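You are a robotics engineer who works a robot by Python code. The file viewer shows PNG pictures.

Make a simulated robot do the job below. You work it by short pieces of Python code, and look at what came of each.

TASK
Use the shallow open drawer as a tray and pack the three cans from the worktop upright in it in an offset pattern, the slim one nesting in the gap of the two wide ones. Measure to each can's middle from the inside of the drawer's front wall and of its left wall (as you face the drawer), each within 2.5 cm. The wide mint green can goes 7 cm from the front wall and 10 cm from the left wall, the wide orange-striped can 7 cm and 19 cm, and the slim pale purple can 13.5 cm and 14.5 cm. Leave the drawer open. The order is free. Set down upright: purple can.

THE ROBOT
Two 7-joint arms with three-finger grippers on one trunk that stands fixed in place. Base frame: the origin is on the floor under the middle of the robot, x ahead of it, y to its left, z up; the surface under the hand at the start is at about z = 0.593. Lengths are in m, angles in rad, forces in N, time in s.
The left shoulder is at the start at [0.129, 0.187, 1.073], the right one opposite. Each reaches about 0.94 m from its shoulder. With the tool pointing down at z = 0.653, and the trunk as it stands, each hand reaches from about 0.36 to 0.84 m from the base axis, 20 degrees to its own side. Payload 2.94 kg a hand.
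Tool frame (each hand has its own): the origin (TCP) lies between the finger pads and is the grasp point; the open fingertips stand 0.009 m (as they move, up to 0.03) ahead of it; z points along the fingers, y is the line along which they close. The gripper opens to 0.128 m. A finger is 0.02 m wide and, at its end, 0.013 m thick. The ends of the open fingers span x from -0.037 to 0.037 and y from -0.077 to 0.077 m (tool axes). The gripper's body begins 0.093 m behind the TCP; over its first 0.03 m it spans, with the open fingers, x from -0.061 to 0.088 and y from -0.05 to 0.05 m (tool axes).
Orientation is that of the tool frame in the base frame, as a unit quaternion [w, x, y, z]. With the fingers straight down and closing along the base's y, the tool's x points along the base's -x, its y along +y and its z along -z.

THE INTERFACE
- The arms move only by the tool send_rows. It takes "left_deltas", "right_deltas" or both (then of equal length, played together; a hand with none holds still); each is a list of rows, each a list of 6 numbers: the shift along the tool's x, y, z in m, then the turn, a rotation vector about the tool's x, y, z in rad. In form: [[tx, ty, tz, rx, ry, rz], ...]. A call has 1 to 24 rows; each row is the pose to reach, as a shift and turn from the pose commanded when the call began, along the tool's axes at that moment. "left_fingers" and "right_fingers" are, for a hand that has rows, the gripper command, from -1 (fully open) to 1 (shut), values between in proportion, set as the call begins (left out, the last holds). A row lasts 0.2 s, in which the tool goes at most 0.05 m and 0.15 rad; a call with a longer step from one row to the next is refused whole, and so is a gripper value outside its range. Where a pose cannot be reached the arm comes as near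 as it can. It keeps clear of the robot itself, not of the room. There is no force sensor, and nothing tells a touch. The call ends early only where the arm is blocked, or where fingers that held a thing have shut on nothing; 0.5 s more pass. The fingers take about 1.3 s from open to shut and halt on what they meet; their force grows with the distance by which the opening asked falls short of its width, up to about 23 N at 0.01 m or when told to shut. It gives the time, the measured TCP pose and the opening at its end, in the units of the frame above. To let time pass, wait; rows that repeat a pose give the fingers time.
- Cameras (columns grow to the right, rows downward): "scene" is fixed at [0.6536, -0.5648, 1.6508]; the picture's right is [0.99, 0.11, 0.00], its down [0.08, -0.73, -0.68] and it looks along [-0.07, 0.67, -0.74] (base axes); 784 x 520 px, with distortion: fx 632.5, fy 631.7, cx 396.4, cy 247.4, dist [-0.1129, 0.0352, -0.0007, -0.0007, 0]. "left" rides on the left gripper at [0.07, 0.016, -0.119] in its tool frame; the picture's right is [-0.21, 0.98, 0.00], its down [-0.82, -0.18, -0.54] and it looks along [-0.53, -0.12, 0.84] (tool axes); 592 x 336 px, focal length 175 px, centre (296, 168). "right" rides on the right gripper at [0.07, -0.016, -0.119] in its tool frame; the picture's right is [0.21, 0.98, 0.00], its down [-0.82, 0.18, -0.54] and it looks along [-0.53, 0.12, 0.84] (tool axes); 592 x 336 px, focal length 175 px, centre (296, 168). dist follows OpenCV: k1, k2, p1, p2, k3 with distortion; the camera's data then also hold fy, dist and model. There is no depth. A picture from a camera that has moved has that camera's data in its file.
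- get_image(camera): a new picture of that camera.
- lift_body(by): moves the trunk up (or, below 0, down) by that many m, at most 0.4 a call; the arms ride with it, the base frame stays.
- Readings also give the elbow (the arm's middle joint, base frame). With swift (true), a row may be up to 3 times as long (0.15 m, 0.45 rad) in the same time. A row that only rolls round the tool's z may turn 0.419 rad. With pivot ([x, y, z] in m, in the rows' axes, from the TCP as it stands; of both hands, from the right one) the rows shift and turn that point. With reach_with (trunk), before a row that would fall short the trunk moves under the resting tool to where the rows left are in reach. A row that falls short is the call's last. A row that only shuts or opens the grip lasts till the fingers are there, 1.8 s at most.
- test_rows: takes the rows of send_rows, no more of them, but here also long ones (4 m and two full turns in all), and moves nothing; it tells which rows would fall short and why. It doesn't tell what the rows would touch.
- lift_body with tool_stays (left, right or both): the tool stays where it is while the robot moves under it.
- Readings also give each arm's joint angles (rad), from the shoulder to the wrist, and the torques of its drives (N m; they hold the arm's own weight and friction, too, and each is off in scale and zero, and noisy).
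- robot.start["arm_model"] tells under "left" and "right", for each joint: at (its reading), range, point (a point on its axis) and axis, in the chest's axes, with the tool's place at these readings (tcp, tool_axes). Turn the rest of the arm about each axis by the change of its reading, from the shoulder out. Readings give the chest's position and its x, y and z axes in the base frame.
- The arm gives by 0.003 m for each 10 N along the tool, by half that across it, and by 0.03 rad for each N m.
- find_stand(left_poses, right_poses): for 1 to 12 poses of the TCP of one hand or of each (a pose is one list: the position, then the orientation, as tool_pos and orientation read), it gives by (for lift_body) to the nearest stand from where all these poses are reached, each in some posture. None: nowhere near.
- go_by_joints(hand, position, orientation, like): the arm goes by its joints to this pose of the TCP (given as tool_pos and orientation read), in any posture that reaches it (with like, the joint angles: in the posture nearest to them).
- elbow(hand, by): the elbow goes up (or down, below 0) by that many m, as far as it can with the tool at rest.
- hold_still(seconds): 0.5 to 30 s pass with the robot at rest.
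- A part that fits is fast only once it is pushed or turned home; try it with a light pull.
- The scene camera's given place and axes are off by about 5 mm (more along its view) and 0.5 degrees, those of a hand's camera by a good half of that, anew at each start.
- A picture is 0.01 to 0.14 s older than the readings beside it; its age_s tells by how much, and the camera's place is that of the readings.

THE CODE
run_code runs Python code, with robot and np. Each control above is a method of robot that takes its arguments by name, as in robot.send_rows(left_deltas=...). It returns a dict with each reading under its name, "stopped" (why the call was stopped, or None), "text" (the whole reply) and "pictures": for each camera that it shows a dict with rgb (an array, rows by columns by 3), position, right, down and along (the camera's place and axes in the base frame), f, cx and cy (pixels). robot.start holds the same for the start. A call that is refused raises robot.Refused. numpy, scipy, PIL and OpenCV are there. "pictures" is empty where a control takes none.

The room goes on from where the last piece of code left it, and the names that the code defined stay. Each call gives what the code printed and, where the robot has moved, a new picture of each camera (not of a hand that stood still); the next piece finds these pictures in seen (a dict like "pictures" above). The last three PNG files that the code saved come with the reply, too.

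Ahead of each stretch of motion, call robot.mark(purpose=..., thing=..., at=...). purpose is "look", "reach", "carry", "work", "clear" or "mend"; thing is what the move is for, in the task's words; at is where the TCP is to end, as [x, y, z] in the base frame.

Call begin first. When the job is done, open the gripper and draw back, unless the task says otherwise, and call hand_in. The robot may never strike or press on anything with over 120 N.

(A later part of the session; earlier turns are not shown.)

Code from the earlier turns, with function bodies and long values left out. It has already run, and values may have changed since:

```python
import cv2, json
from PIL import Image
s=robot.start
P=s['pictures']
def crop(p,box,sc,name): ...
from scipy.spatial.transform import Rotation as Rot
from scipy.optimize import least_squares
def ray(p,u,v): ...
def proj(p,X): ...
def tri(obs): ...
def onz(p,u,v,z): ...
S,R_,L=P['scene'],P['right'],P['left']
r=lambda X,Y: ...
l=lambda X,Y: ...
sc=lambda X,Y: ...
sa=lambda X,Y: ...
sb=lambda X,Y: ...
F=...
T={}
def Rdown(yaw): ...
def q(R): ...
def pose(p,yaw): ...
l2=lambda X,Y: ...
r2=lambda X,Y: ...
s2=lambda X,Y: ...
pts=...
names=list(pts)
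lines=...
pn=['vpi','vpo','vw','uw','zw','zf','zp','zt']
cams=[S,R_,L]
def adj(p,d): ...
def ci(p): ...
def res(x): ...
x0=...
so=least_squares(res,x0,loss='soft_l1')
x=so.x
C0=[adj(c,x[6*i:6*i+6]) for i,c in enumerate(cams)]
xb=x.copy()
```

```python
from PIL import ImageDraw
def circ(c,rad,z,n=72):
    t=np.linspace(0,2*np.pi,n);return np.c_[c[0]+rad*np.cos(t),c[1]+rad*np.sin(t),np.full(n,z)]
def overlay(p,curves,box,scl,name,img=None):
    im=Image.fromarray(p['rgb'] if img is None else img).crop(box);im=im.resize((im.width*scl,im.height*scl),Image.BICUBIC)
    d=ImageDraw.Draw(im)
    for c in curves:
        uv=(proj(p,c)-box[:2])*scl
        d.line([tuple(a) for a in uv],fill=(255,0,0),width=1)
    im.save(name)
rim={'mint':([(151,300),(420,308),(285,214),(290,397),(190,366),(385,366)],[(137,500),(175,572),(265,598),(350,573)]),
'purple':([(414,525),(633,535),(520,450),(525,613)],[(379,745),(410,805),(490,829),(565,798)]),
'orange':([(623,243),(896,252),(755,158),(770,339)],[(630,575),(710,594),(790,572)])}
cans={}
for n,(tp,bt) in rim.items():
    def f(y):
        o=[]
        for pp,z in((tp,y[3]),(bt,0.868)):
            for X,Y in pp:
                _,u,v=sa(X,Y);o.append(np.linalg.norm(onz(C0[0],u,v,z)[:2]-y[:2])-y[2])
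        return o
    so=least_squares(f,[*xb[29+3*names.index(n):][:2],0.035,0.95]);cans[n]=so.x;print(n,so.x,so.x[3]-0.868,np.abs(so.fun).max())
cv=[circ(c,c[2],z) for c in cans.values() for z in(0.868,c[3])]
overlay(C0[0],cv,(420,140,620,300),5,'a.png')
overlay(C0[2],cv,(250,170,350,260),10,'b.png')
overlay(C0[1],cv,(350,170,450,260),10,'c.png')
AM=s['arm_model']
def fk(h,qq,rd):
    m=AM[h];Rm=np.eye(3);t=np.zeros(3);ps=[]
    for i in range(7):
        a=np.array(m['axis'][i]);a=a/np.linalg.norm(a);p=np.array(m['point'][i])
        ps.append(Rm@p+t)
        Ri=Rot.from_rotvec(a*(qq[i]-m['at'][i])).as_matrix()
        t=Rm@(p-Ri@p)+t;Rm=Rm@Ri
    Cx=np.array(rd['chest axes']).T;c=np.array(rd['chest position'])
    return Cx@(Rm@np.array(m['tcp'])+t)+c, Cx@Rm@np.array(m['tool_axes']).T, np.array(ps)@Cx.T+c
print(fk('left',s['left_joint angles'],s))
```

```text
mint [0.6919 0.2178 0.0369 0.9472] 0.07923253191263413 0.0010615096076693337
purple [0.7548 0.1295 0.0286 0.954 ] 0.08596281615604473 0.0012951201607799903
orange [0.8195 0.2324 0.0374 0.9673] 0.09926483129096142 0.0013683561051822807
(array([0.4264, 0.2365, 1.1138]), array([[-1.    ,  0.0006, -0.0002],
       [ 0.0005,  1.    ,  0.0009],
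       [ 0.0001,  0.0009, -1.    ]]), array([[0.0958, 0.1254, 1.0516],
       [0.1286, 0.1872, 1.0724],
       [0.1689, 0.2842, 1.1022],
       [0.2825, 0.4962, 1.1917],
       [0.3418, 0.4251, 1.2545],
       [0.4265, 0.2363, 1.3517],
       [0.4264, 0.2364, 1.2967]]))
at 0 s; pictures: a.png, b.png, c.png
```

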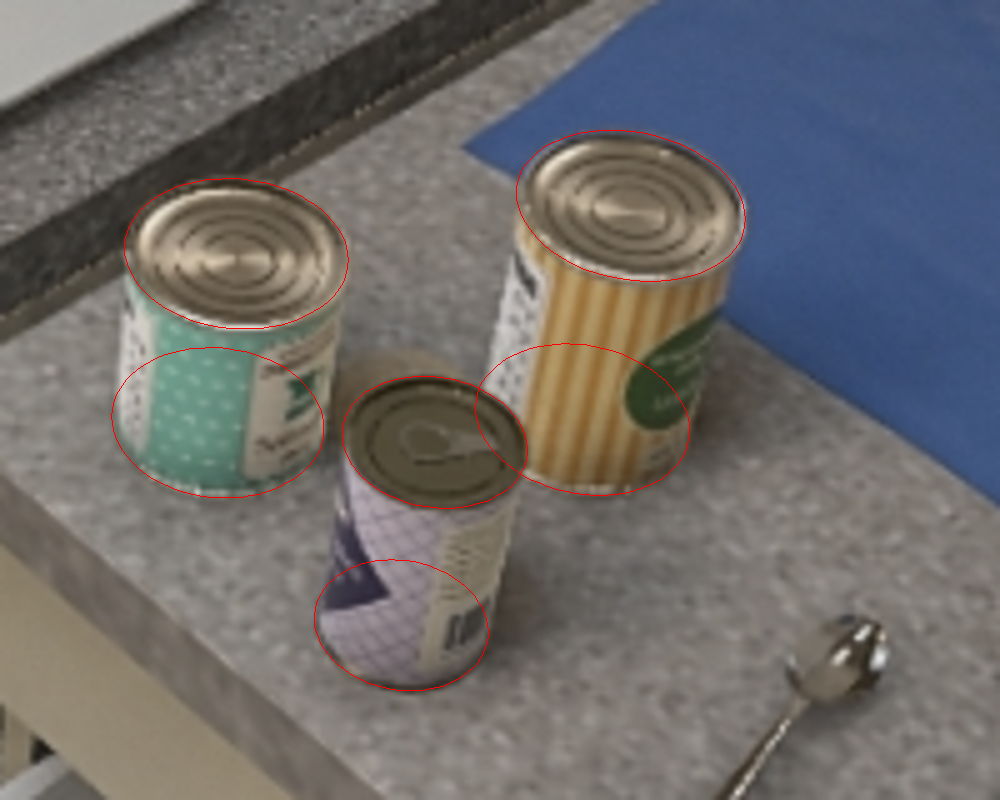

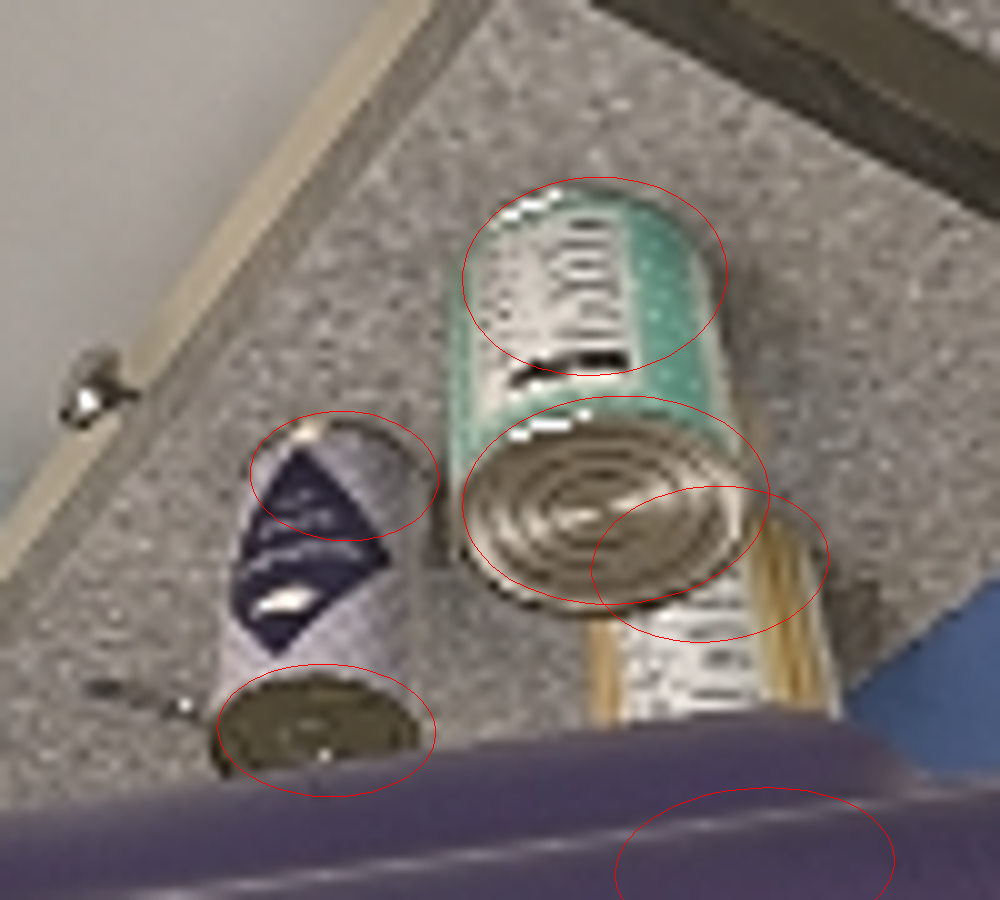

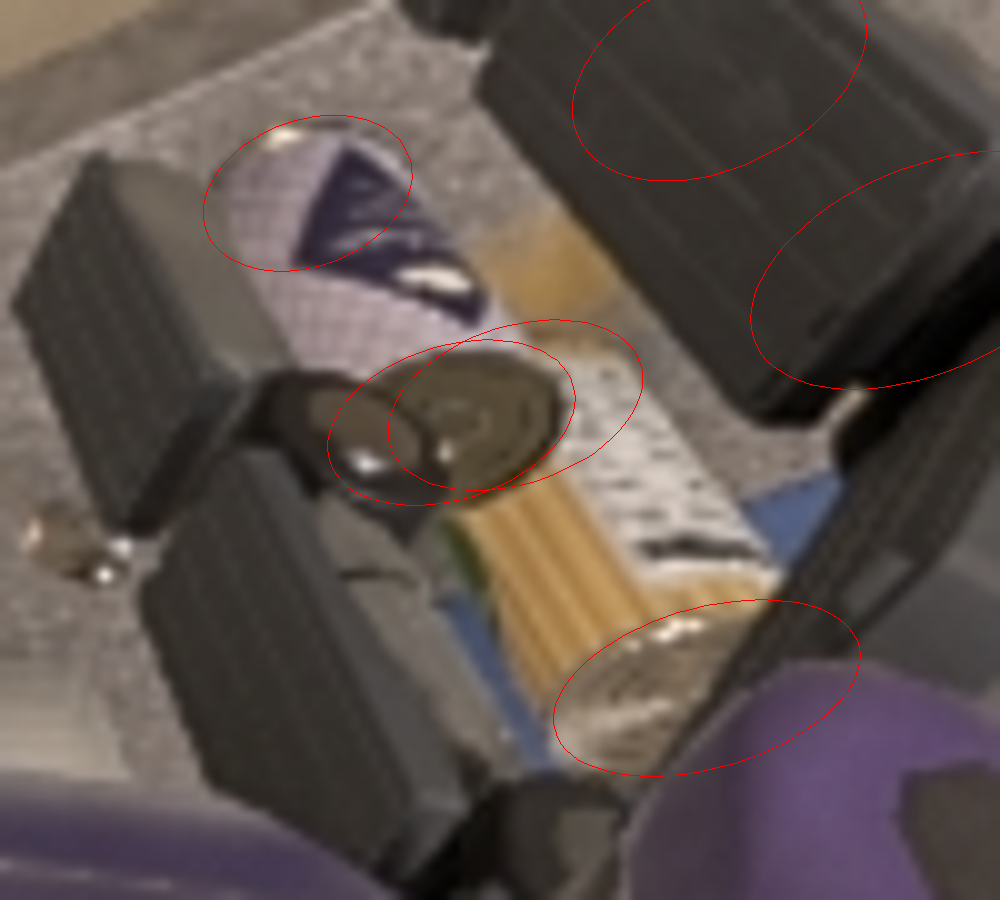

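```python
from scipy.spatial.transform import Slerp
O=np.array([xb[18],xb[19],0]);th=xb[20]
U=np.array([np.cos(th),np.sin(th),0]);V=np.array([-np.sin(th),np.cos(th),0])
TG={'mint':O+0.10*U+0.07*V,'orange':O+0.19*U+0.07*V,'purple':O+0.145*U+0.135*V};print(TG)
def RR(yaw,tilt=0): return Rot.from_euler('z',yaw,degrees=True)*Rot.from_euler('y',-tilt,degrees=True)*Rot.from_quat([0,1,0,0])
cmd={h:(np.array(s[h+'_tool_pos']),RR(0)) for h in('left','right')}
def rows(h,poses):
    p0,R0=cmd[h]
    return [[float(a) for a in np.r_[R0.inv().apply(np.array(p,float)-p0),(R0.inv()*R).as_rotvec()]] for p,R in poses]
for t in (0,4,6,8,10,12,15,20):
    print(t,robot.find_stand(left_poses=[[0.819,0.229,z]+[float(a) for a in q(RR(3,t))] for z in(0.945,0.975)])['text'])
Z=lambda p,z:np.array([p[0],p[1],z])
lp=[((0.692,0.2145,1.0),RR(0)),((0.692,0.2145,0.928),RR(0)),((0.692,0.2145,0.97),RR(0)),(Z(TG['mint'],0.95),RR(10)),(Z(TG['mint'],0.651),RR(10)),(Z(TG['mint'],0.95),RR(10)),
((0.7545,0.1265,1.0),RR(25)),((0.7545,0.1265,0.935),RR(25)),((0.7545,0.1265,0.97),RR(25)),(Z(TG['purple'],0.95),RR(0)),(Z(TG['purple'],0.658),RR(0)),(Z(TG['purple'],0.95),RR(0)),
((0.80,0.229,1.01),RR(3,12)),((0.819,0.229,0.945),RR(3,12)),((0.819,0.229,0.975),RR(3,12)),(Z(TG['orange'],0.95),RR(-88,12)),(Z(TG['orange'],0.668),RR(-88,12))]
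rp=[((0.42,-0.38,1.10),RR(20))]*len(lp)
o=robot.test_rows(left_deltas=rows('left',lp),right_deltas=rows('right',rp));print(o['text'])
```

```text
{'mint': array([ 0.5349, -0.0392,  0.    ]), 'orange': array([ 0.5989, -0.1024,  0.    ]), 'purple': array([ 0.6126, -0.0246,  0.    ])}
0 by: None
4 by: None
6 by: None
8 by: None
10 by: 0.0
12 by: 0.0
15 by: 0.0
20 by: 0.0
left hand would fall short: row 16, 17 (row 16: joint 7 at its end (1 is at the shoulder); short by 0.166 m and 0.663 rad; another posture of the arm reaches the last pose; with reach_with the robot looks for a place from which the rows are in reach)
right hand would fall short: row 1, 2, 3, 4, 5, 6, 7 (row 1: joint 1, 6 at its end (1 is at the shoulder); short by 0.045 m and 0.052 rad; another posture of the arm reaches the last pose; with reach_with the robot looks for a place from which the rows are in reach)
at 0 s; pictures: scene
```

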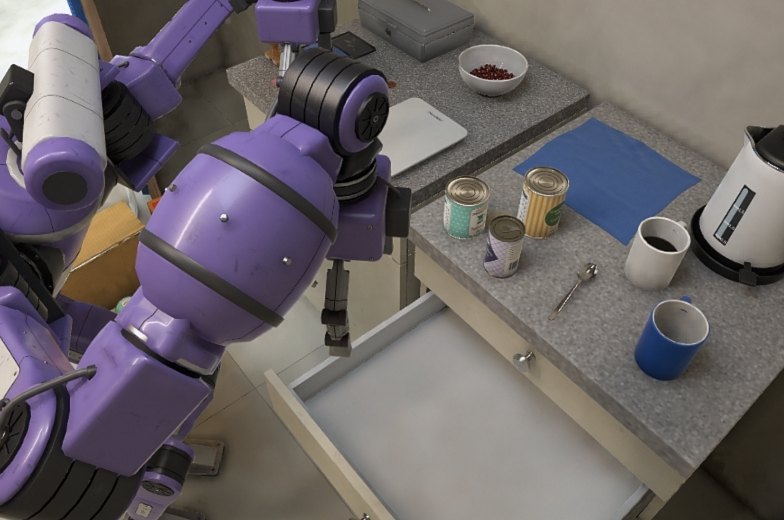

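```python
for tl in (12,14,16):
  lp=[((0.79,0.229,1.03),RR(3,tl)),((0.819,0.229,0.948),RR(3,tl)),((0.812,0.222,1.02),RR(3,tl)),((0.795,0.205,1.055),RR(3,tl)),((0.72,0.08,1.055),RR(10,tl)),(Z(TG['orange'],0.95),RR(20,tl)),(Z(TG['orange'],0.67),RR(20,tl)),(Z(TG['orange'],0.9),RR(50,5)),
  ((0.7545,0.1265,1.01),RR(105)),((0.7545,0.1265,0.935),RR(105)),((0.7545,0.1265,0.97),RR(105)),(Z(TG['purple'],0.95),RR(68)),(Z(TG['purple'],0.658),RR(68)),(Z(TG['purple'],0.95),RR(50)),
  ((0.692,0.2145,1.0),RR(30)),((0.692,0.2145,0.928),RR(30)),((0.692,0.2145,0.97),RR(30)),(Z(TG['mint'],0.95),RR(0)),(Z(TG['mint'],0.651),RR(0)),(Z(TG['mint'],0.85),RR(0))]
  rp=[((0.47,-0.40,1.06),RR(0))]*len(lp)
  o=robot.test_rows(left_deltas=rows('left',lp),right_deltas=rows('right',rp));print(tl,o['text'])
def ik(h,p,R,q0,rd):
    lo,hi=np.array(AM[h]['range']).T
    def f(qq):
        a,b,_=fk(h,qq,rd);return np.r_[(a-p)*10,Rot.from_matrix(b@R.as_matrix().T).as_rotvec()*3,0.02*(qq-q0)]
    so=least_squares(f,np.clip(q0,lo+1e-4,hi-1e-4),bounds=(lo,hi));return so.x,np.linalg.norm(so.fun[:6])
qq=np.array(s['left_joint angles'])
for p,R in lp:
    qq,e=ik('left',np.array(p),R,qq,s);print(np.array(p),qq.round(2),round(e,3),fk('left',qq,s)[2][3])
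```

```text
12 every row is in reach
14 every row is in reach
16 every row is in reach
[0.79  0.229 1.03 ] [ 2.34  1.13 -1.31  1.12 -1.57  1.6  -2.57] 0.0 [0.4322 0.3671 1.1668]
[0.819 0.229 0.948] [ 2.22  1.07 -1.34  1.07 -1.6   1.46 -2.59] 0.0 [0.4467 0.358  1.1298]
[0.812 0.222 1.02 ] [ 2.34  1.06 -1.32  1.01 -1.58  1.58 -2.62] 0.0 [0.4457 0.3448 1.1622]
[0.795 0.205 1.055] [ 2.39  1.06 -1.31  1.05 -1.57  1.64 -2.57] 0.0 [0.4414 0.3428 1.1791]
[0.72  0.08  1.055] [ 2.44  0.99 -1.31  1.38 -1.54  1.7  -2.05] 0.0 [0.4478 0.3184 1.1921]
[ 0.5989 -0.1024  0.95  ] [ 2.41  0.67 -1.37  1.63 -1.58  1.66 -1.31] 0.0 [0.4815 0.2076 1.1645]
[ 0.5989 -0.1024  0.67  ] [ 2.04  0.53 -1.62  1.56 -1.97  1.34 -1.2 ] 0.0 [0.4901 0.1905 1.0091]
[ 0.5989 -0.1024  0.9   ] [ 2.3   0.64 -1.34  1.51 -1.5   1.66 -0.9 ] 0.0 [0.4902 0.205  1.1224]
[0.7545 0.1265 1.01  ] [ 2.37  0.88 -1.32  0.94 -1.44  1.81 -0.71] 0.0 [0.4685 0.2847 1.1641]
[0.7545 0.1265 0.935 ] [ 2.25  0.91 -1.34  1.05 -1.46  1.69 -0.66] 0.0 [0.4707 0.3033 1.1283]
[0.7545 0.1265 0.97  ] [ 2.31  0.9  -1.33  1.01 -1.44  1.75 -0.68] 0.0 [0.4698 0.2961 1.1448]
[ 0.6126 -0.0246  0.95  ] [ 2.3   0.85 -1.27  1.56 -1.39  1.7  -0.71] 0.0 [0.4756 0.28   1.1396]
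[ 0.6126 -0.0246  0.658 ] [ 1.91  0.72 -1.48  1.5  -1.74  1.3  -0.72] 0.0 [0.4775 0.27   0.9898]
[ 0.6126 -0.0246  0.95  ] [ 2.28  0.85 -1.25  1.56 -1.4   1.71 -1.03] 0.0 [0.4763 0.2798 1.136 ]
[0.692  0.2145 1.    ] [ 2.25  1.2  -1.22  1.34 -1.42  1.83 -1.94] 0.0 [0.4203 0.3937 1.1487]
[0.692  0.2145 0.928 ] [ 2.14  1.22 -1.25  1.42 -1.45  1.7  -1.92] 0.0 [0.418  0.4059 1.1195]
[0.692  0.2145 0.97  ] [ 2.2   1.21 -1.23  1.38 -1.43  1.77 -1.93] 0.0 [0.4191 0.3997 1.1364]
[ 0.5349 -0.0392  0.95  ] [ 2.28  0.87 -1.21  1.82 -1.36  1.7  -1.66] 0.0 [0.4737 0.2888 1.1369]
[ 0.5349 -0.0392  0.651 ] [ 1.87  0.74 -1.49  1.75 -1.83  1.33 -1.67] 0.0 [0.4723 0.2803 0.9777]
[ 0.5349 -0.0392  0.85  ] [ 2.14  0.85 -1.3   1.87 -1.52  1.57 -1.65] 0.0 [0.4786 0.2936 1.0855]
at 0 s; pictures: scene
```

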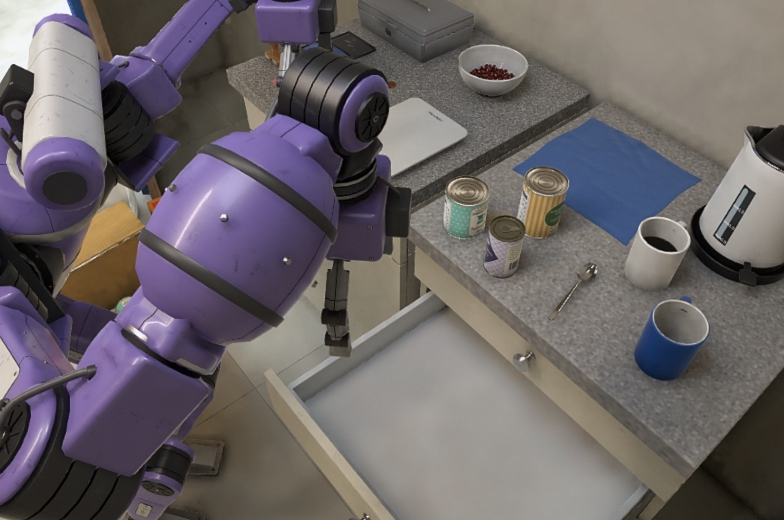

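```python
from scipy.ndimage import gaussian_filter1d
def path(h,wps,n=None,vmax=0.042,wmax=0.125,rnd=0.025):
    pts=[cmd[h]]+[(np.array(p,float),R) for p,R in wps]
    ss=[0]
    for (a,Ra),(b,Rb) in zip(pts,pts[1:]):
        ss.append(ss[-1]+max(np.linalg.norm(b-a),(Ra.inv()*Rb).magnitude()*vmax/wmax,1e-4))
    ss=np.array(ss);N=600;g=np.linspace(0,ss[-1],N)
    Q=[pts[0][1].as_quat()]
    for _,R in pts[1:]:
        k=R.as_quat();Q.append(k if k@Q[-1]>0 else -k)
    A=np.c_[np.array([p for p,_ in pts]),np.array(Q)]
    D=np.stack([np.interp(g,ss,A[:,j]) for j in range(7)],1)
    E=np.r_[2*D[0]-D[:0:-1],D,2*D[-1]-D[-2::-1]]
    D=gaussian_filter1d(E,min(rnd/ss[-1]*N,N/5),axis=0)[N-1:2*N-1]
    def prof(n):
        i=np.arange(n)+0.5;v=np.minimum(1,np.minimum(i/2.5,(n-i)/3.5));return np.cumsum(v)/v.sum()
    if n is None:
        n=3
        while np.diff(np.r_[0,prof(n)]).max()*ss[-1]>vmax:n+=1
    out=[]
    for f in prof(n):
        d=np.array([np.interp(f*ss[-1],g,D[:,j]) for j in range(7)]);out.append((d[:3],Rot.from_quat(d[3:])))
    return out
gcmd=lambda w:float(1-2*w/0.128)
def show(o):
    for k in['t','stopped','left_tool_pos','left_orientation','left_finger_gap','left_joint angles','left_joint torques','left_elbow','right_tool_pos','chest position']:print(k,o.get(k))
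def send(lp,rp=None,grip=None):
    global last
    kw={'left_deltas':rows('left',lp)}
    if rp is not None:kw['right_deltas']=rows('right',rp)
    if grip is not None:kw['left_fingers']=grip
    o=robot.send_rows(**kw);last=o
    cmd['left']=(np.array(lp[-1][0],float),lp[-1][1])
    if rp is not None:cmd['right']=rp[-1]
    show(o)
    if o['stopped'] or 'short' in o['text']:print(o['text'])
    return o
lp=path('left',[((0.74,0.229,1.075),RR(3,11)),((0.803,0.228,1.02),RR(3,12))])
rp=path('right',[((0.47,-0.40,1.06),RR(0))],n=len(lp));print(len(lp))
robot.mark(purpose='reach',thing='wide orange-striped can',at=[0.819,0.229,0.946])
o=send(lp,rp,grip=gcmd(0.11))
```

```text
13
t 1.4
stopped stopped in row 5 (left hand): the arm was blocked (arm near the robot's body); the commanded pose is now the measured one
left_tool_pos [0.5036, 0.2364, 1.1067]
left_orientation [0.019, -0.006, 1.0, 0.0]
left_finger_gap 0.1099
left_joint angles [2.388, 1.56, -1.052, 1.906, -1.105, 1.986, -2.112]
left_joint torques [14.52, 1.01, 8.98, -3.45, -0.03, -0.03, 0.08]
left_elbow [0.3166, 0.4777, 1.1883]
right_tool_pos [0.5442, -0.2063, 1.1173]
chest position [0.0794, 0.0001, 1.0635]
t: 1.4
left_tool_pos: [0.5036, 0.2364, 1.1067]
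left_orientation: [0.019, -0.006, 1.0, 0.0]
left_finger_gap: 0.1099
left_joint angles: [2.388, 1.56, -1.052, 1.906, -1.105, 1.986, -2.112]
left_joint torques: [14.52, 1.01, 8.98, -3.45, -0.03, -0.03, 0.08]
left_elbow: [0.3166, 0.4777, 1.1883]
right_tool_pos: [0.5442, -0.2063, 1.1173]
right_orientation: [0.003, 0.0, 1.0, 0.0]
right_finger_gap: 0.1279
right_joint angles: [2.501, 1.424, -1.206, 1.735, -1.124, 1.977, -2.159]
right_joint torques: [19.11, 1.66, 11.21, -3.63, -0.14, -0.19, 0.09]
right_elbow: [0.351, -0.4435, 1.2077]
left joints allow a turn about the tool's z of: [0.873, -0.349]
right joints allow a turn about the tool's z of: [5.236, -0.873]
trunk travel left (down, up): [-0.264, 0.283]
chest position: [0.0794, 0.0001, 1.0635]
chest axes: [[0.8061, -0.0003, -0.5918], [0.0001, 1.0, -0.0004], [0.5918, 0.0002, 0.8061]]
stopped in row 5 (left hand): the arm was blocked (arm near the robot's body); the commanded pose is now the measured one
at 1 s; pictures: scene, right, left
```

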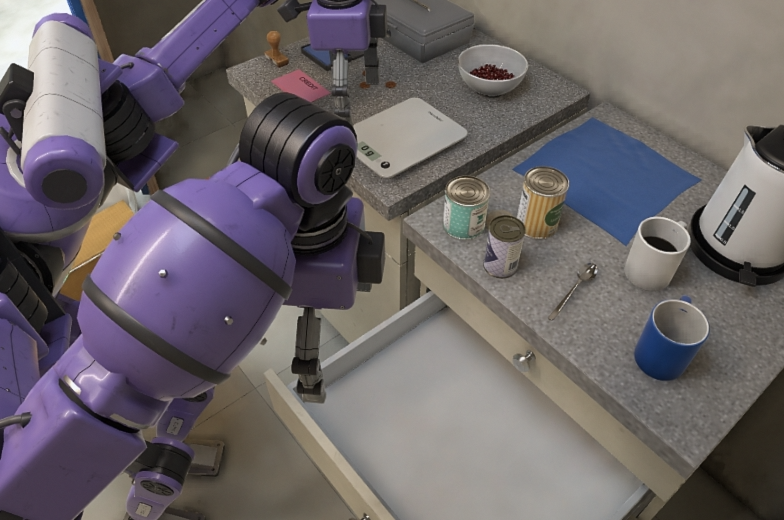

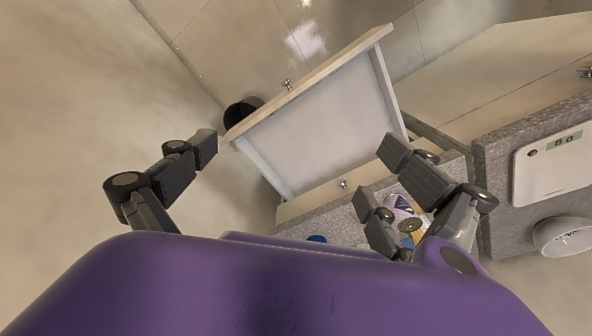

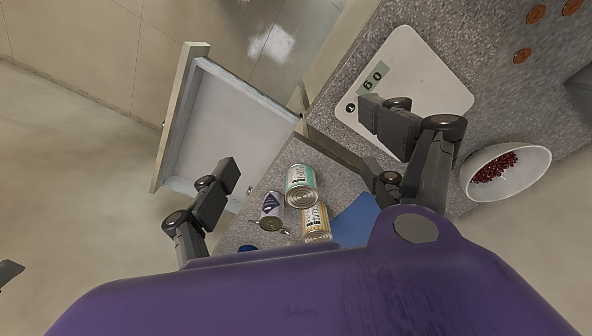

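```python
def sync(o,hs=('left','right')):
    for h in hs:
        w,x,y,z=o[h+'_orientation'];cmd[h]=(np.array(o[h+'_tool_pos']),Rot.from_quat([x,y,z,w]))
print([(p.round(3)) for p,_ in lp[:6]],[(p.round(3)) for p,_ in rp[:6]])
sync(last);P1=dict(seen)
lp=path('left',[((0.62,0.232,1.075),RR(2,10)),((0.75,0.229,1.055),RR(3,12)),((0.803,0.228,1.02),RR(3,12))])
rp=path('right',[((0.47,-0.40,1.06),RR(0))],n=len(lp));print(len(lp))
o=robot.test_rows(left_deltas=rows('left',lp),right_deltas=rows('right',rp));print(o['text'])
crop(seen['scene'],(0,0,420,240),3,'a.png')
```

```text
[array([0.434, 0.235, 1.113]), array([0.458, 0.234, 1.11 ]), array([0.497, 0.234, 1.105]), array([0.536, 0.233, 1.1  ]), array([0.576, 0.232, 1.096]), array([0.615, 0.231, 1.091])] [array([ 0.56 , -0.165,  1.129]), array([ 0.554, -0.179,  1.125]), array([ 0.545, -0.203,  1.118]), array([ 0.536, -0.227,  1.111]), array([ 0.527, -0.25 ,  1.104]), array([ 0.518, -0.274,  1.097])]
11
every row is in reach
at 1 s; pictures: scene, a.png
```

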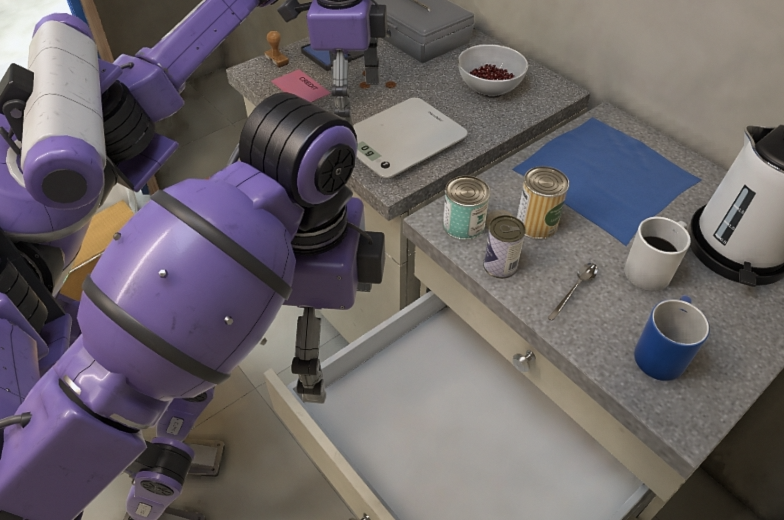

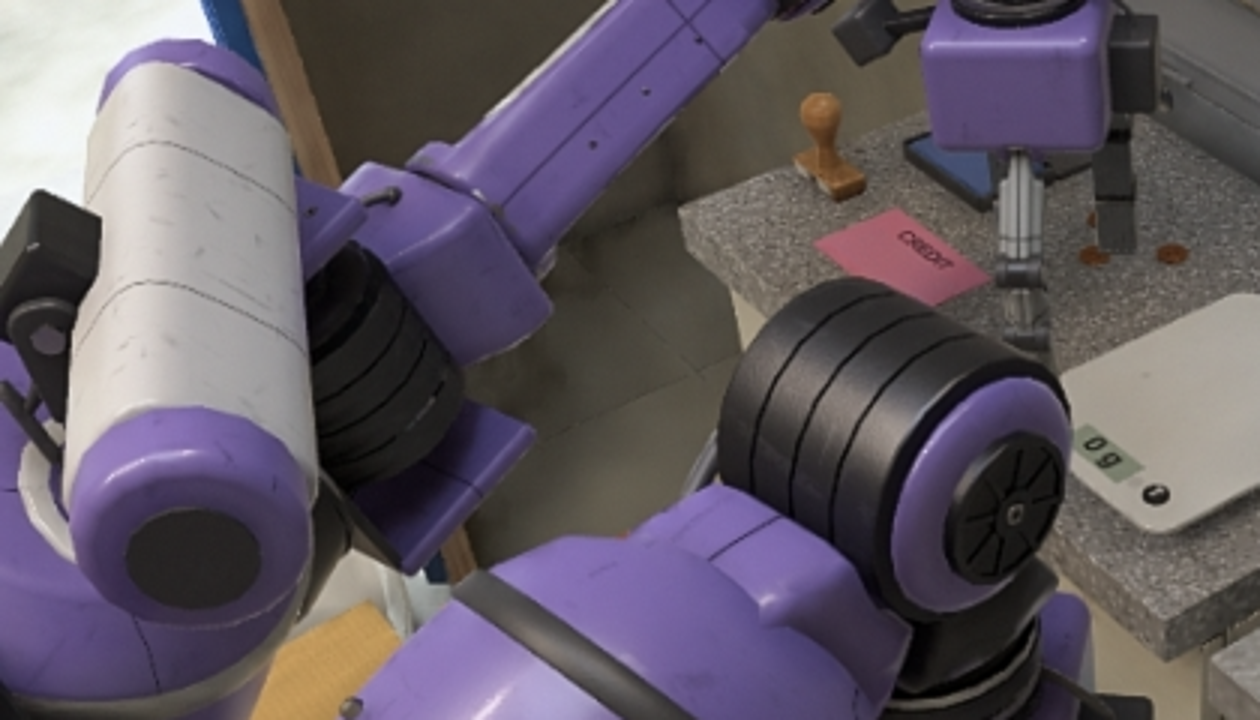

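```python
robot.mark(purpose='reach',thing='wide orange-striped can',at=[0.819,0.229,0.946])
o=send(lp,rp)
```

```text
t 4.1
stopped None
left_tool_pos [0.802, 0.2283, 1.0197]
left_orientation [0.104, -0.025, 0.994, 0.002]
left_finger_gap 0.1099
left_joint angles [2.279, 1.031, -1.189, 0.965, -1.641, 1.695, -2.648]
left_joint torques [26.56, 5.98, 8.72, 0.05, -0.32, -0.36, 0.05]
left_elbow [0.4538, 0.3401, 1.1511]
right_tool_pos [0.4691, -0.4008, 1.0586]
chest position [0.0797, -0.0002, 1.0638]
at 4 s; pictures: scene, right, left
```

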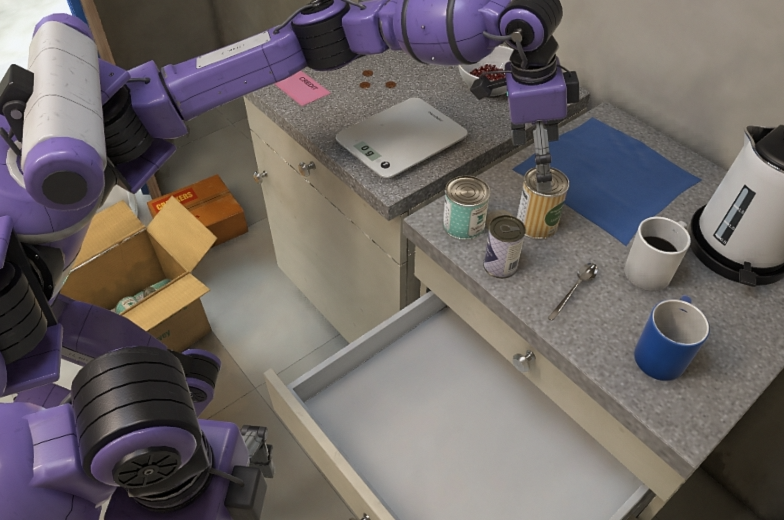

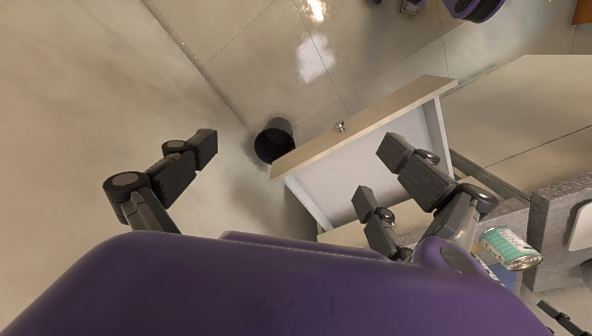

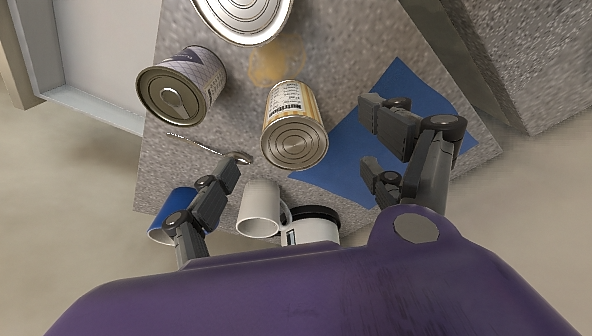

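```python
P2=dict(seen)
est={'mint':(0.692,0.2145,0.0365,0.950),'purple':(0.7545,0.1265,0.028,0.957),'orange':(0.819,0.229,0.037,0.970)}
cv=[circ(c,c[2],z) for c in est.values() for z in(0.871,c[3])]
overlay(P2['left'],cv,(120,0,360,190),6,'a.png')
overlay(P1['left'],cv,(245,155,345,250),10,'b.png')
```

```text
at 4 s; pictures: a.png, b.png
```

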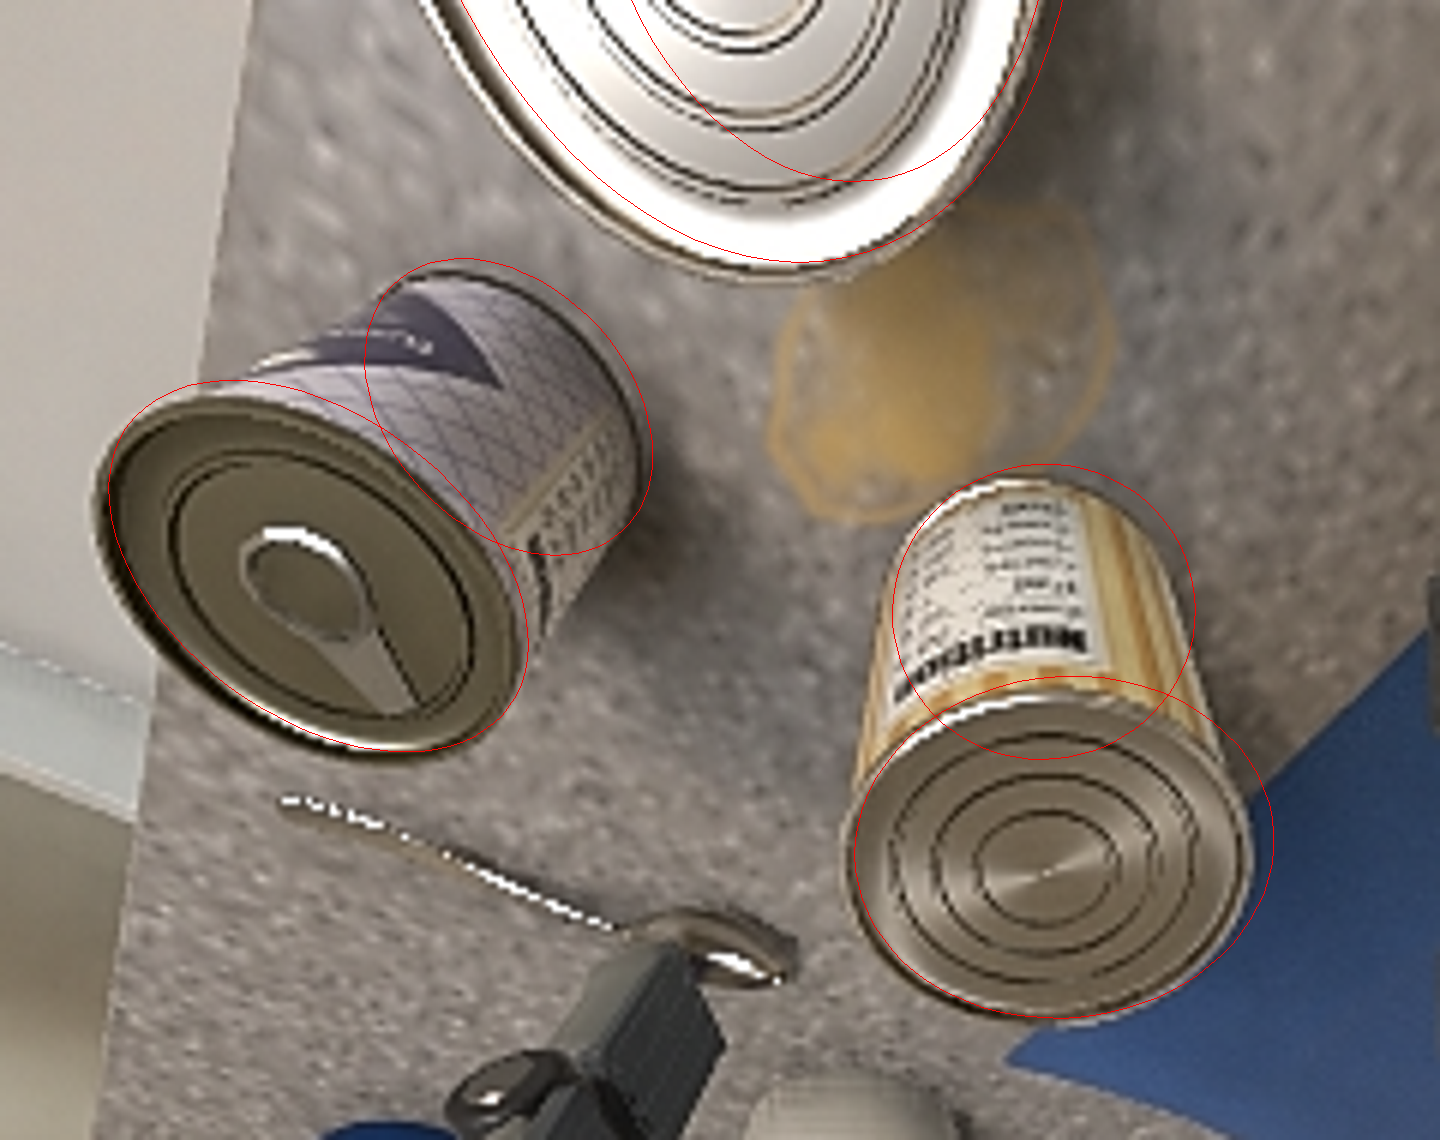

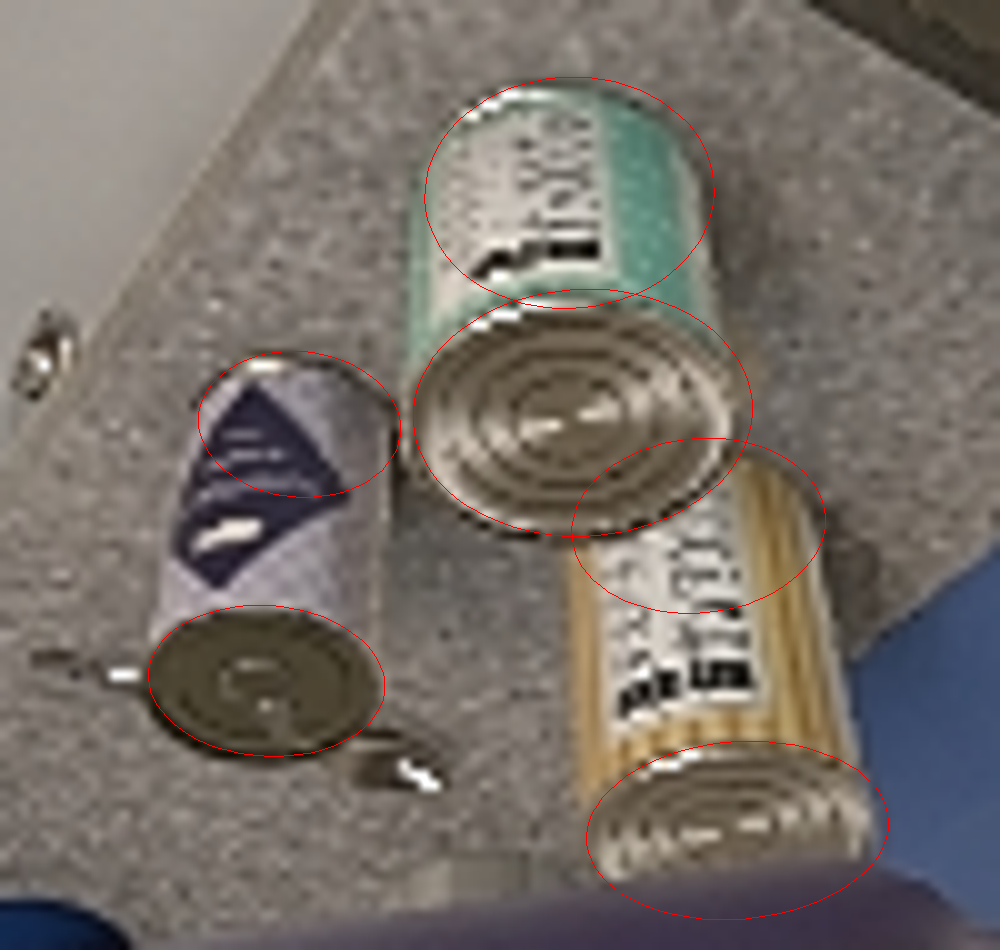

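```python
a2=lambda X,Y:(P2['left'],120+X/6,Y/6)
b1=lambda X,Y:(P1['left'],245+X/10,155+Y/10)
ob={'orange':([a2(841,860),a2(1254,850),a2(1055,692),a2(1045,1026),a2(905,975),a2(1200,745),b1(580,845),b1(877,830),b1(730,749)],[a2(1025,474),a2(935,510),a2(1120,505)]),
'purple':([a2(93,510),a2(215,391),a2(520,655),a2(390,767),a2(190,690),a2(420,465),b1(143,685),b1(383,690),b1(262,608),b1(268,762)],[a2(450,267),a2(570,320),a2(643,450),b1(280,355)]),
'mint':([a2(417,0),a2(560,197),a2(770,286),a2(960,205),a2(1047,0),b1(403,435),b1(742,420),b1(575,301),b1(565,546)],[b1(565,84)])}
def f(y):
    o=[]
    for i,(n,(tp,bt)) in enumerate(ob.items()):
        c=y[4*i:4*i+4]
        for pp,z in((tp,c[3]),(bt,y[12])):
            for p,u,v in pp:o.append(np.linalg.norm(onz(p,u,v,z)[:2]-c[:2])-c[2])
    return o
so=least_squares(f,np.r_[est['orange'],est['purple'],est['mint'],0.871]);print(so.x[:12].reshape(3,4),so.x[12],np.abs(so.fun).max())
```

```text
[[0.8202 0.2261 0.0364 0.9705]
 [0.7561 0.1237 0.0289 0.9567]
 [0.6939 0.2113 0.0369 0.9508]] 0.8712206324511826 0.0019226088592445602
at 4 s; pictures: none, as the robot has not moved
```

```python
CAN=dict(zip(ob,so.x[:12].reshape(3,4)));ZT=0.871
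lp=path('left',[((0.820,0.2252,0.948),RR(3,12))],vmax=0.03)
o=send(lp)
o=send([cmd['left']],grip=1.0)
```

```text
t 5.5
stopped None
left_tool_pos [0.8186, 0.2269, 0.9477]
left_orientation [0.104, -0.025, 0.994, 0.003]
left_finger_gap 0.1099
left_joint angles [2.176, 1.004, -1.201, 0.956, -1.663, 1.581, -2.649]
left_joint torques [27.88, 7.59, 8.72, 0.35, -0.29, -0.38, 0.02]
left_elbow [0.4579, 0.3359, 1.1139]
right_tool_pos [0.4692, -0.4005, 1.0587]
chest position [0.0796, -0.0002, 1.0638]
t 7.2
stopped None
left_tool_pos [0.8186, 0.2264, 0.948]
left_orientation [0.105, -0.025, 0.994, 0.003]
left_finger_gap 0.0709
left_joint angles [2.176, 1.004, -1.201, 0.956, -1.662, 1.581, -2.648]
left_joint torques [28.06, 7.21, 8.79, 0.43, -0.25, -0.3, 0.02]
left_elbow [0.4594, 0.3402, 1.1142]
right_tool_pos [0.4692, -0.4005, 1.0587]
chest position [0.0796, -0.0002, 1.0638]
at 7 s; pictures: scene, left
```

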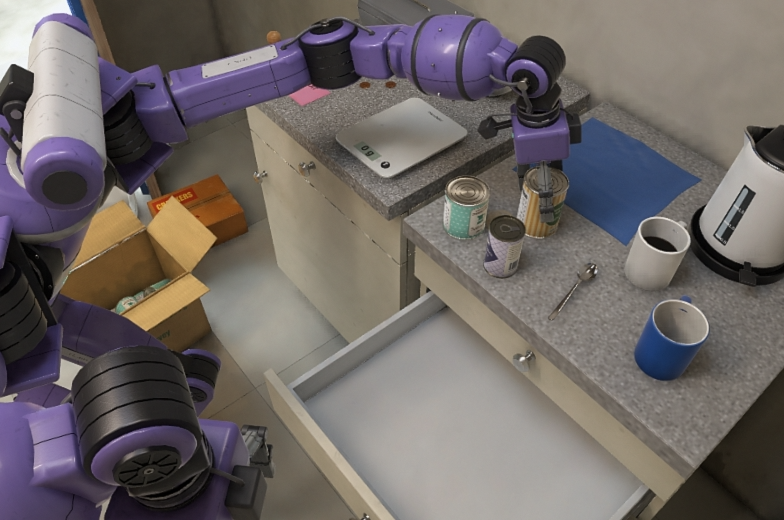

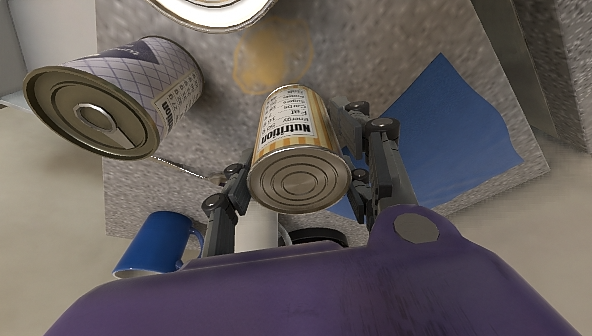

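```python
P3=dict(seen);g_or=last
cv=[circ(c,c[2],z) for c in CAN.values() for z in(0.871,c[3])]
overlay(P3['left'],cv[:2],(190,60,420,240),6,'a.png')
overlay(C0[0],cv,(490,140,600,250),9,'b.png',img=P3['scene']['rgb'])
```

```text
at 7 s; pictures: a.png, b.png
```

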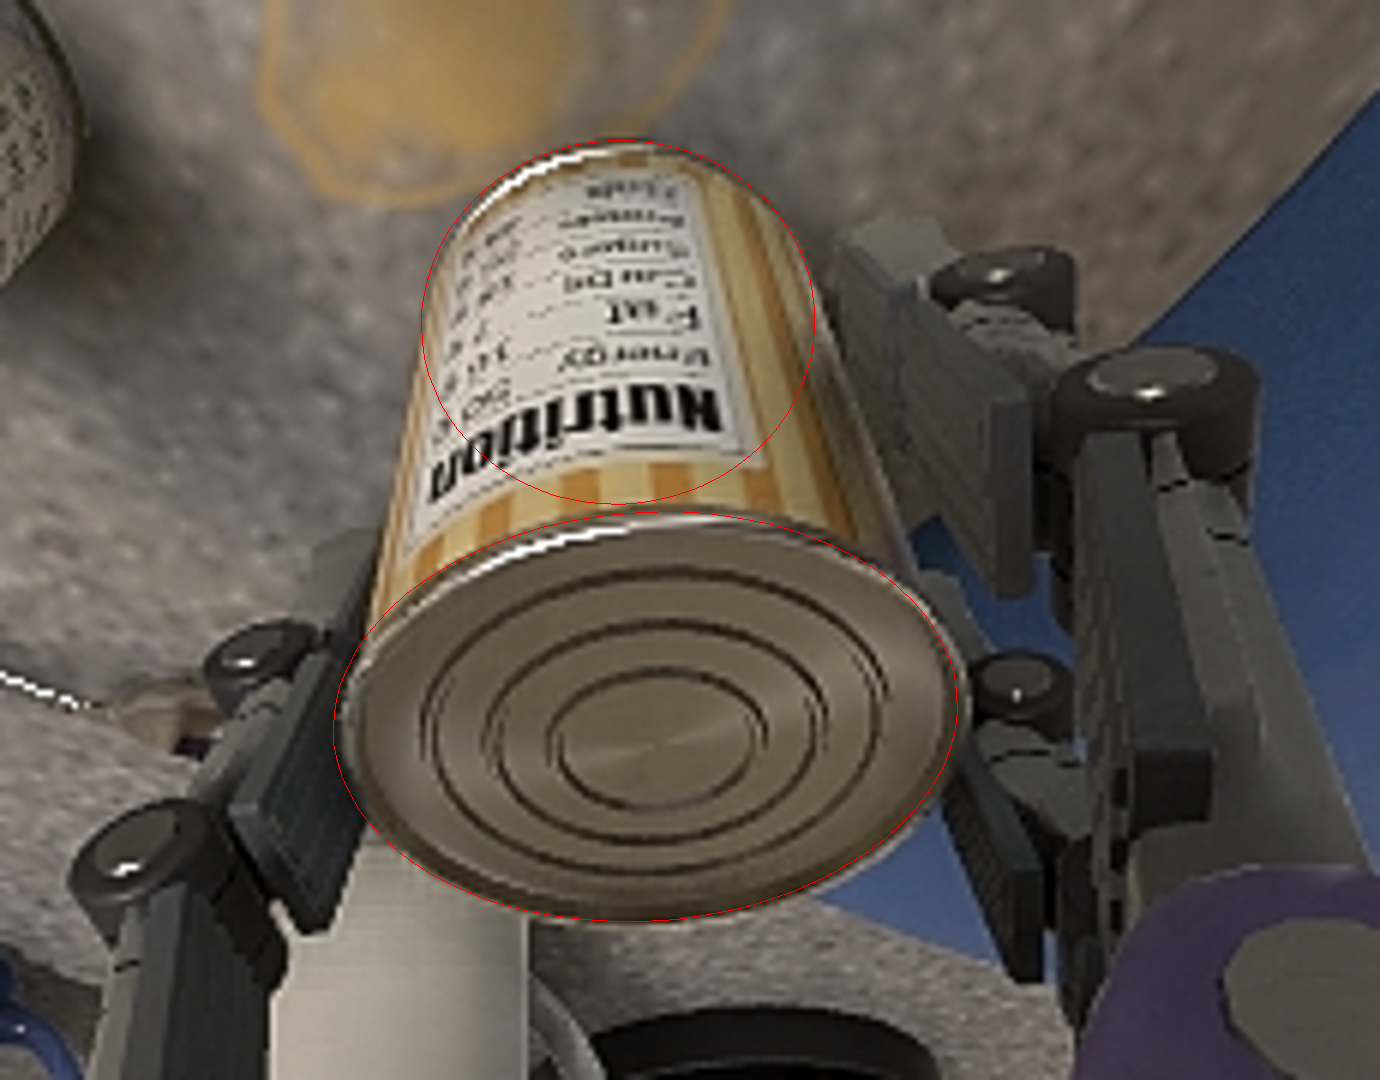

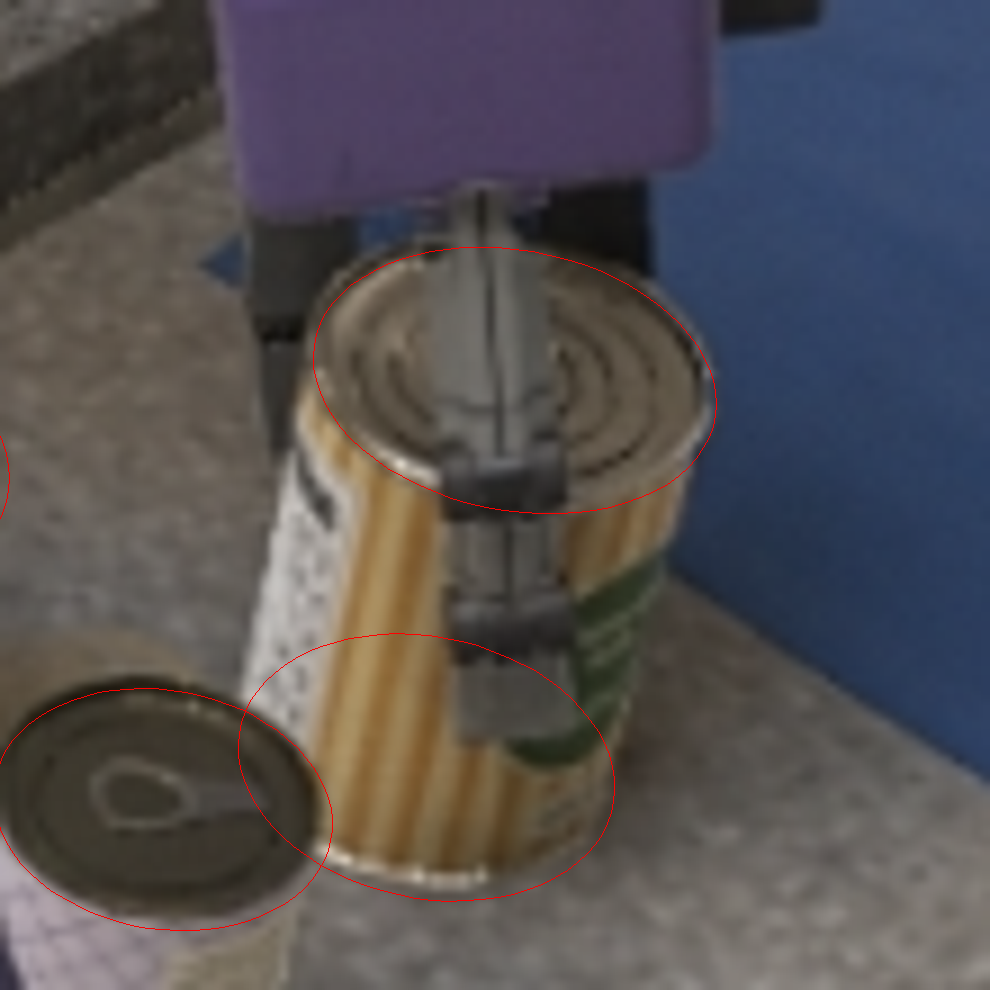

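```python
TG={'mint':O+0.099*U+0.07*V,'orange':O+0.191*U+0.07*V,'purple':O+0.145*U+0.136*V}
t=TG['orange']
lp=path('left',[((0.816,0.223,1.03),RR(3,12)),((0.80,0.20,1.066),RR(4,12)),((0.70,0.05,1.062),RR(12,12)),((0.62,-0.07,0.97),RR(18,12)),(Z(t,0.88),RR(20,12)),(Z(t,0.705),RR(20,12))],rnd=0.02)
print(len(lp))
for p,_ in lp[:12]:print(p,round(np.linalg.norm(p[:2]-CAN['purple'][:2])-0.066,3),round(p[2]-0.077-0.957,3))
tt=robot.test_rows(left_deltas=rows('left',lp))['text'];print(tt)
if 'every row' in tt:
    robot.mark(purpose='carry',thing='wide orange-striped can',at=[float(t[0]),float(t[1]),0.671])
    o=send(lp)
```

```text
21
[0.8196 0.225  0.9563] 0.054 -0.078
[0.8184 0.2243 0.9812] 0.052 -0.053
[0.8149 0.2209 1.0217] 0.048 -0.012
[0.8031 0.2044 1.0541] 0.027 0.02
[0.7831 0.1746 1.0649] -0.008 0.031
[0.7601 0.1402 1.0644] -0.049 0.03
[0.7371 0.1056 1.0635] -0.04 0.029
[0.7141 0.0711 1.062 ] 0.001 0.028
[0.6926 0.0388 1.052 ] 0.04 0.018
[0.6729 0.0094 1.0308] 0.075 -0.003
[ 0.6535 -0.0198  1.0085] 0.11 -0.026
[ 0.6342 -0.0488  0.9859] 0.145 -0.048
every row is in reach
t 9.0
stopped stopped in row 4 (left hand): the arm was blocked (arm near the robot's body); the commanded pose is now the measured one
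left_tool_pos [0.8179, 0.2263, 0.9745]
left_orientation [0.103, -0.026, 0.994, 0.002]
left_finger_gap 0.0709
left_joint angles [2.084, 0.925, -0.824, 0.922, -1.939, 1.77, -2.698]
left_joint torques [32.02, 8.35, 8.84, 4.03, -0.22, -0.54, 0.04]
left_elbow [0.4698, 0.3258, 1.0883]
right_tool_pos [0.471, -0.3994, 1.0585]
chest position [0.0814, 0.0016, 1.0636]
t: 9.0
left_tool_pos: [0.8179, 0.2263, 0.9745]
left_orientation: [0.103, -0.026, 0.994, 0.002]
left_finger_gap: 0.0709
left_joint angles: [2.084, 0.925, -0.824, 0.922, -1.939, 1.77, -2.698]
left_joint torques: [32.02, 8.35, 8.84, 4.03, -0.22, -0.54, 0.04]
left_elbow: [0.4698, 0.3258, 1.0883]
right_tool_pos: [0.471, -0.3994, 1.0585]
right_orientation: [-0.003, -0.001, 1.0, 0.001]
right_finger_gap: 0.1279
right_joint angles: [2.276, 1.96, -1.168, 1.89, -1.171, 1.93, -2.604]
right_joint torques: [10.86, 2.29, 11.95, -4.25, -0.03, -0.08, 0.08]
right_elbow: [0.1891, -0.5365, 1.1698]
left joints allow a turn about the tool's z of: [0.175, -5.934]
trunk travel left (down, up): [-0.264, 0.283]
chest position: [0.0814, 0.0016, 1.0636]
chest axes: [[0.8053, -0.0003, -0.5928], [0.0, 1.0, -0.0005], [0.5928, 0.0004, 0.8053]]
stopped in row 4 (left hand): the arm was blocked (arm near the robot's body); the commanded pose is now the measured one
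at 9 s; pictures: scene, left
```

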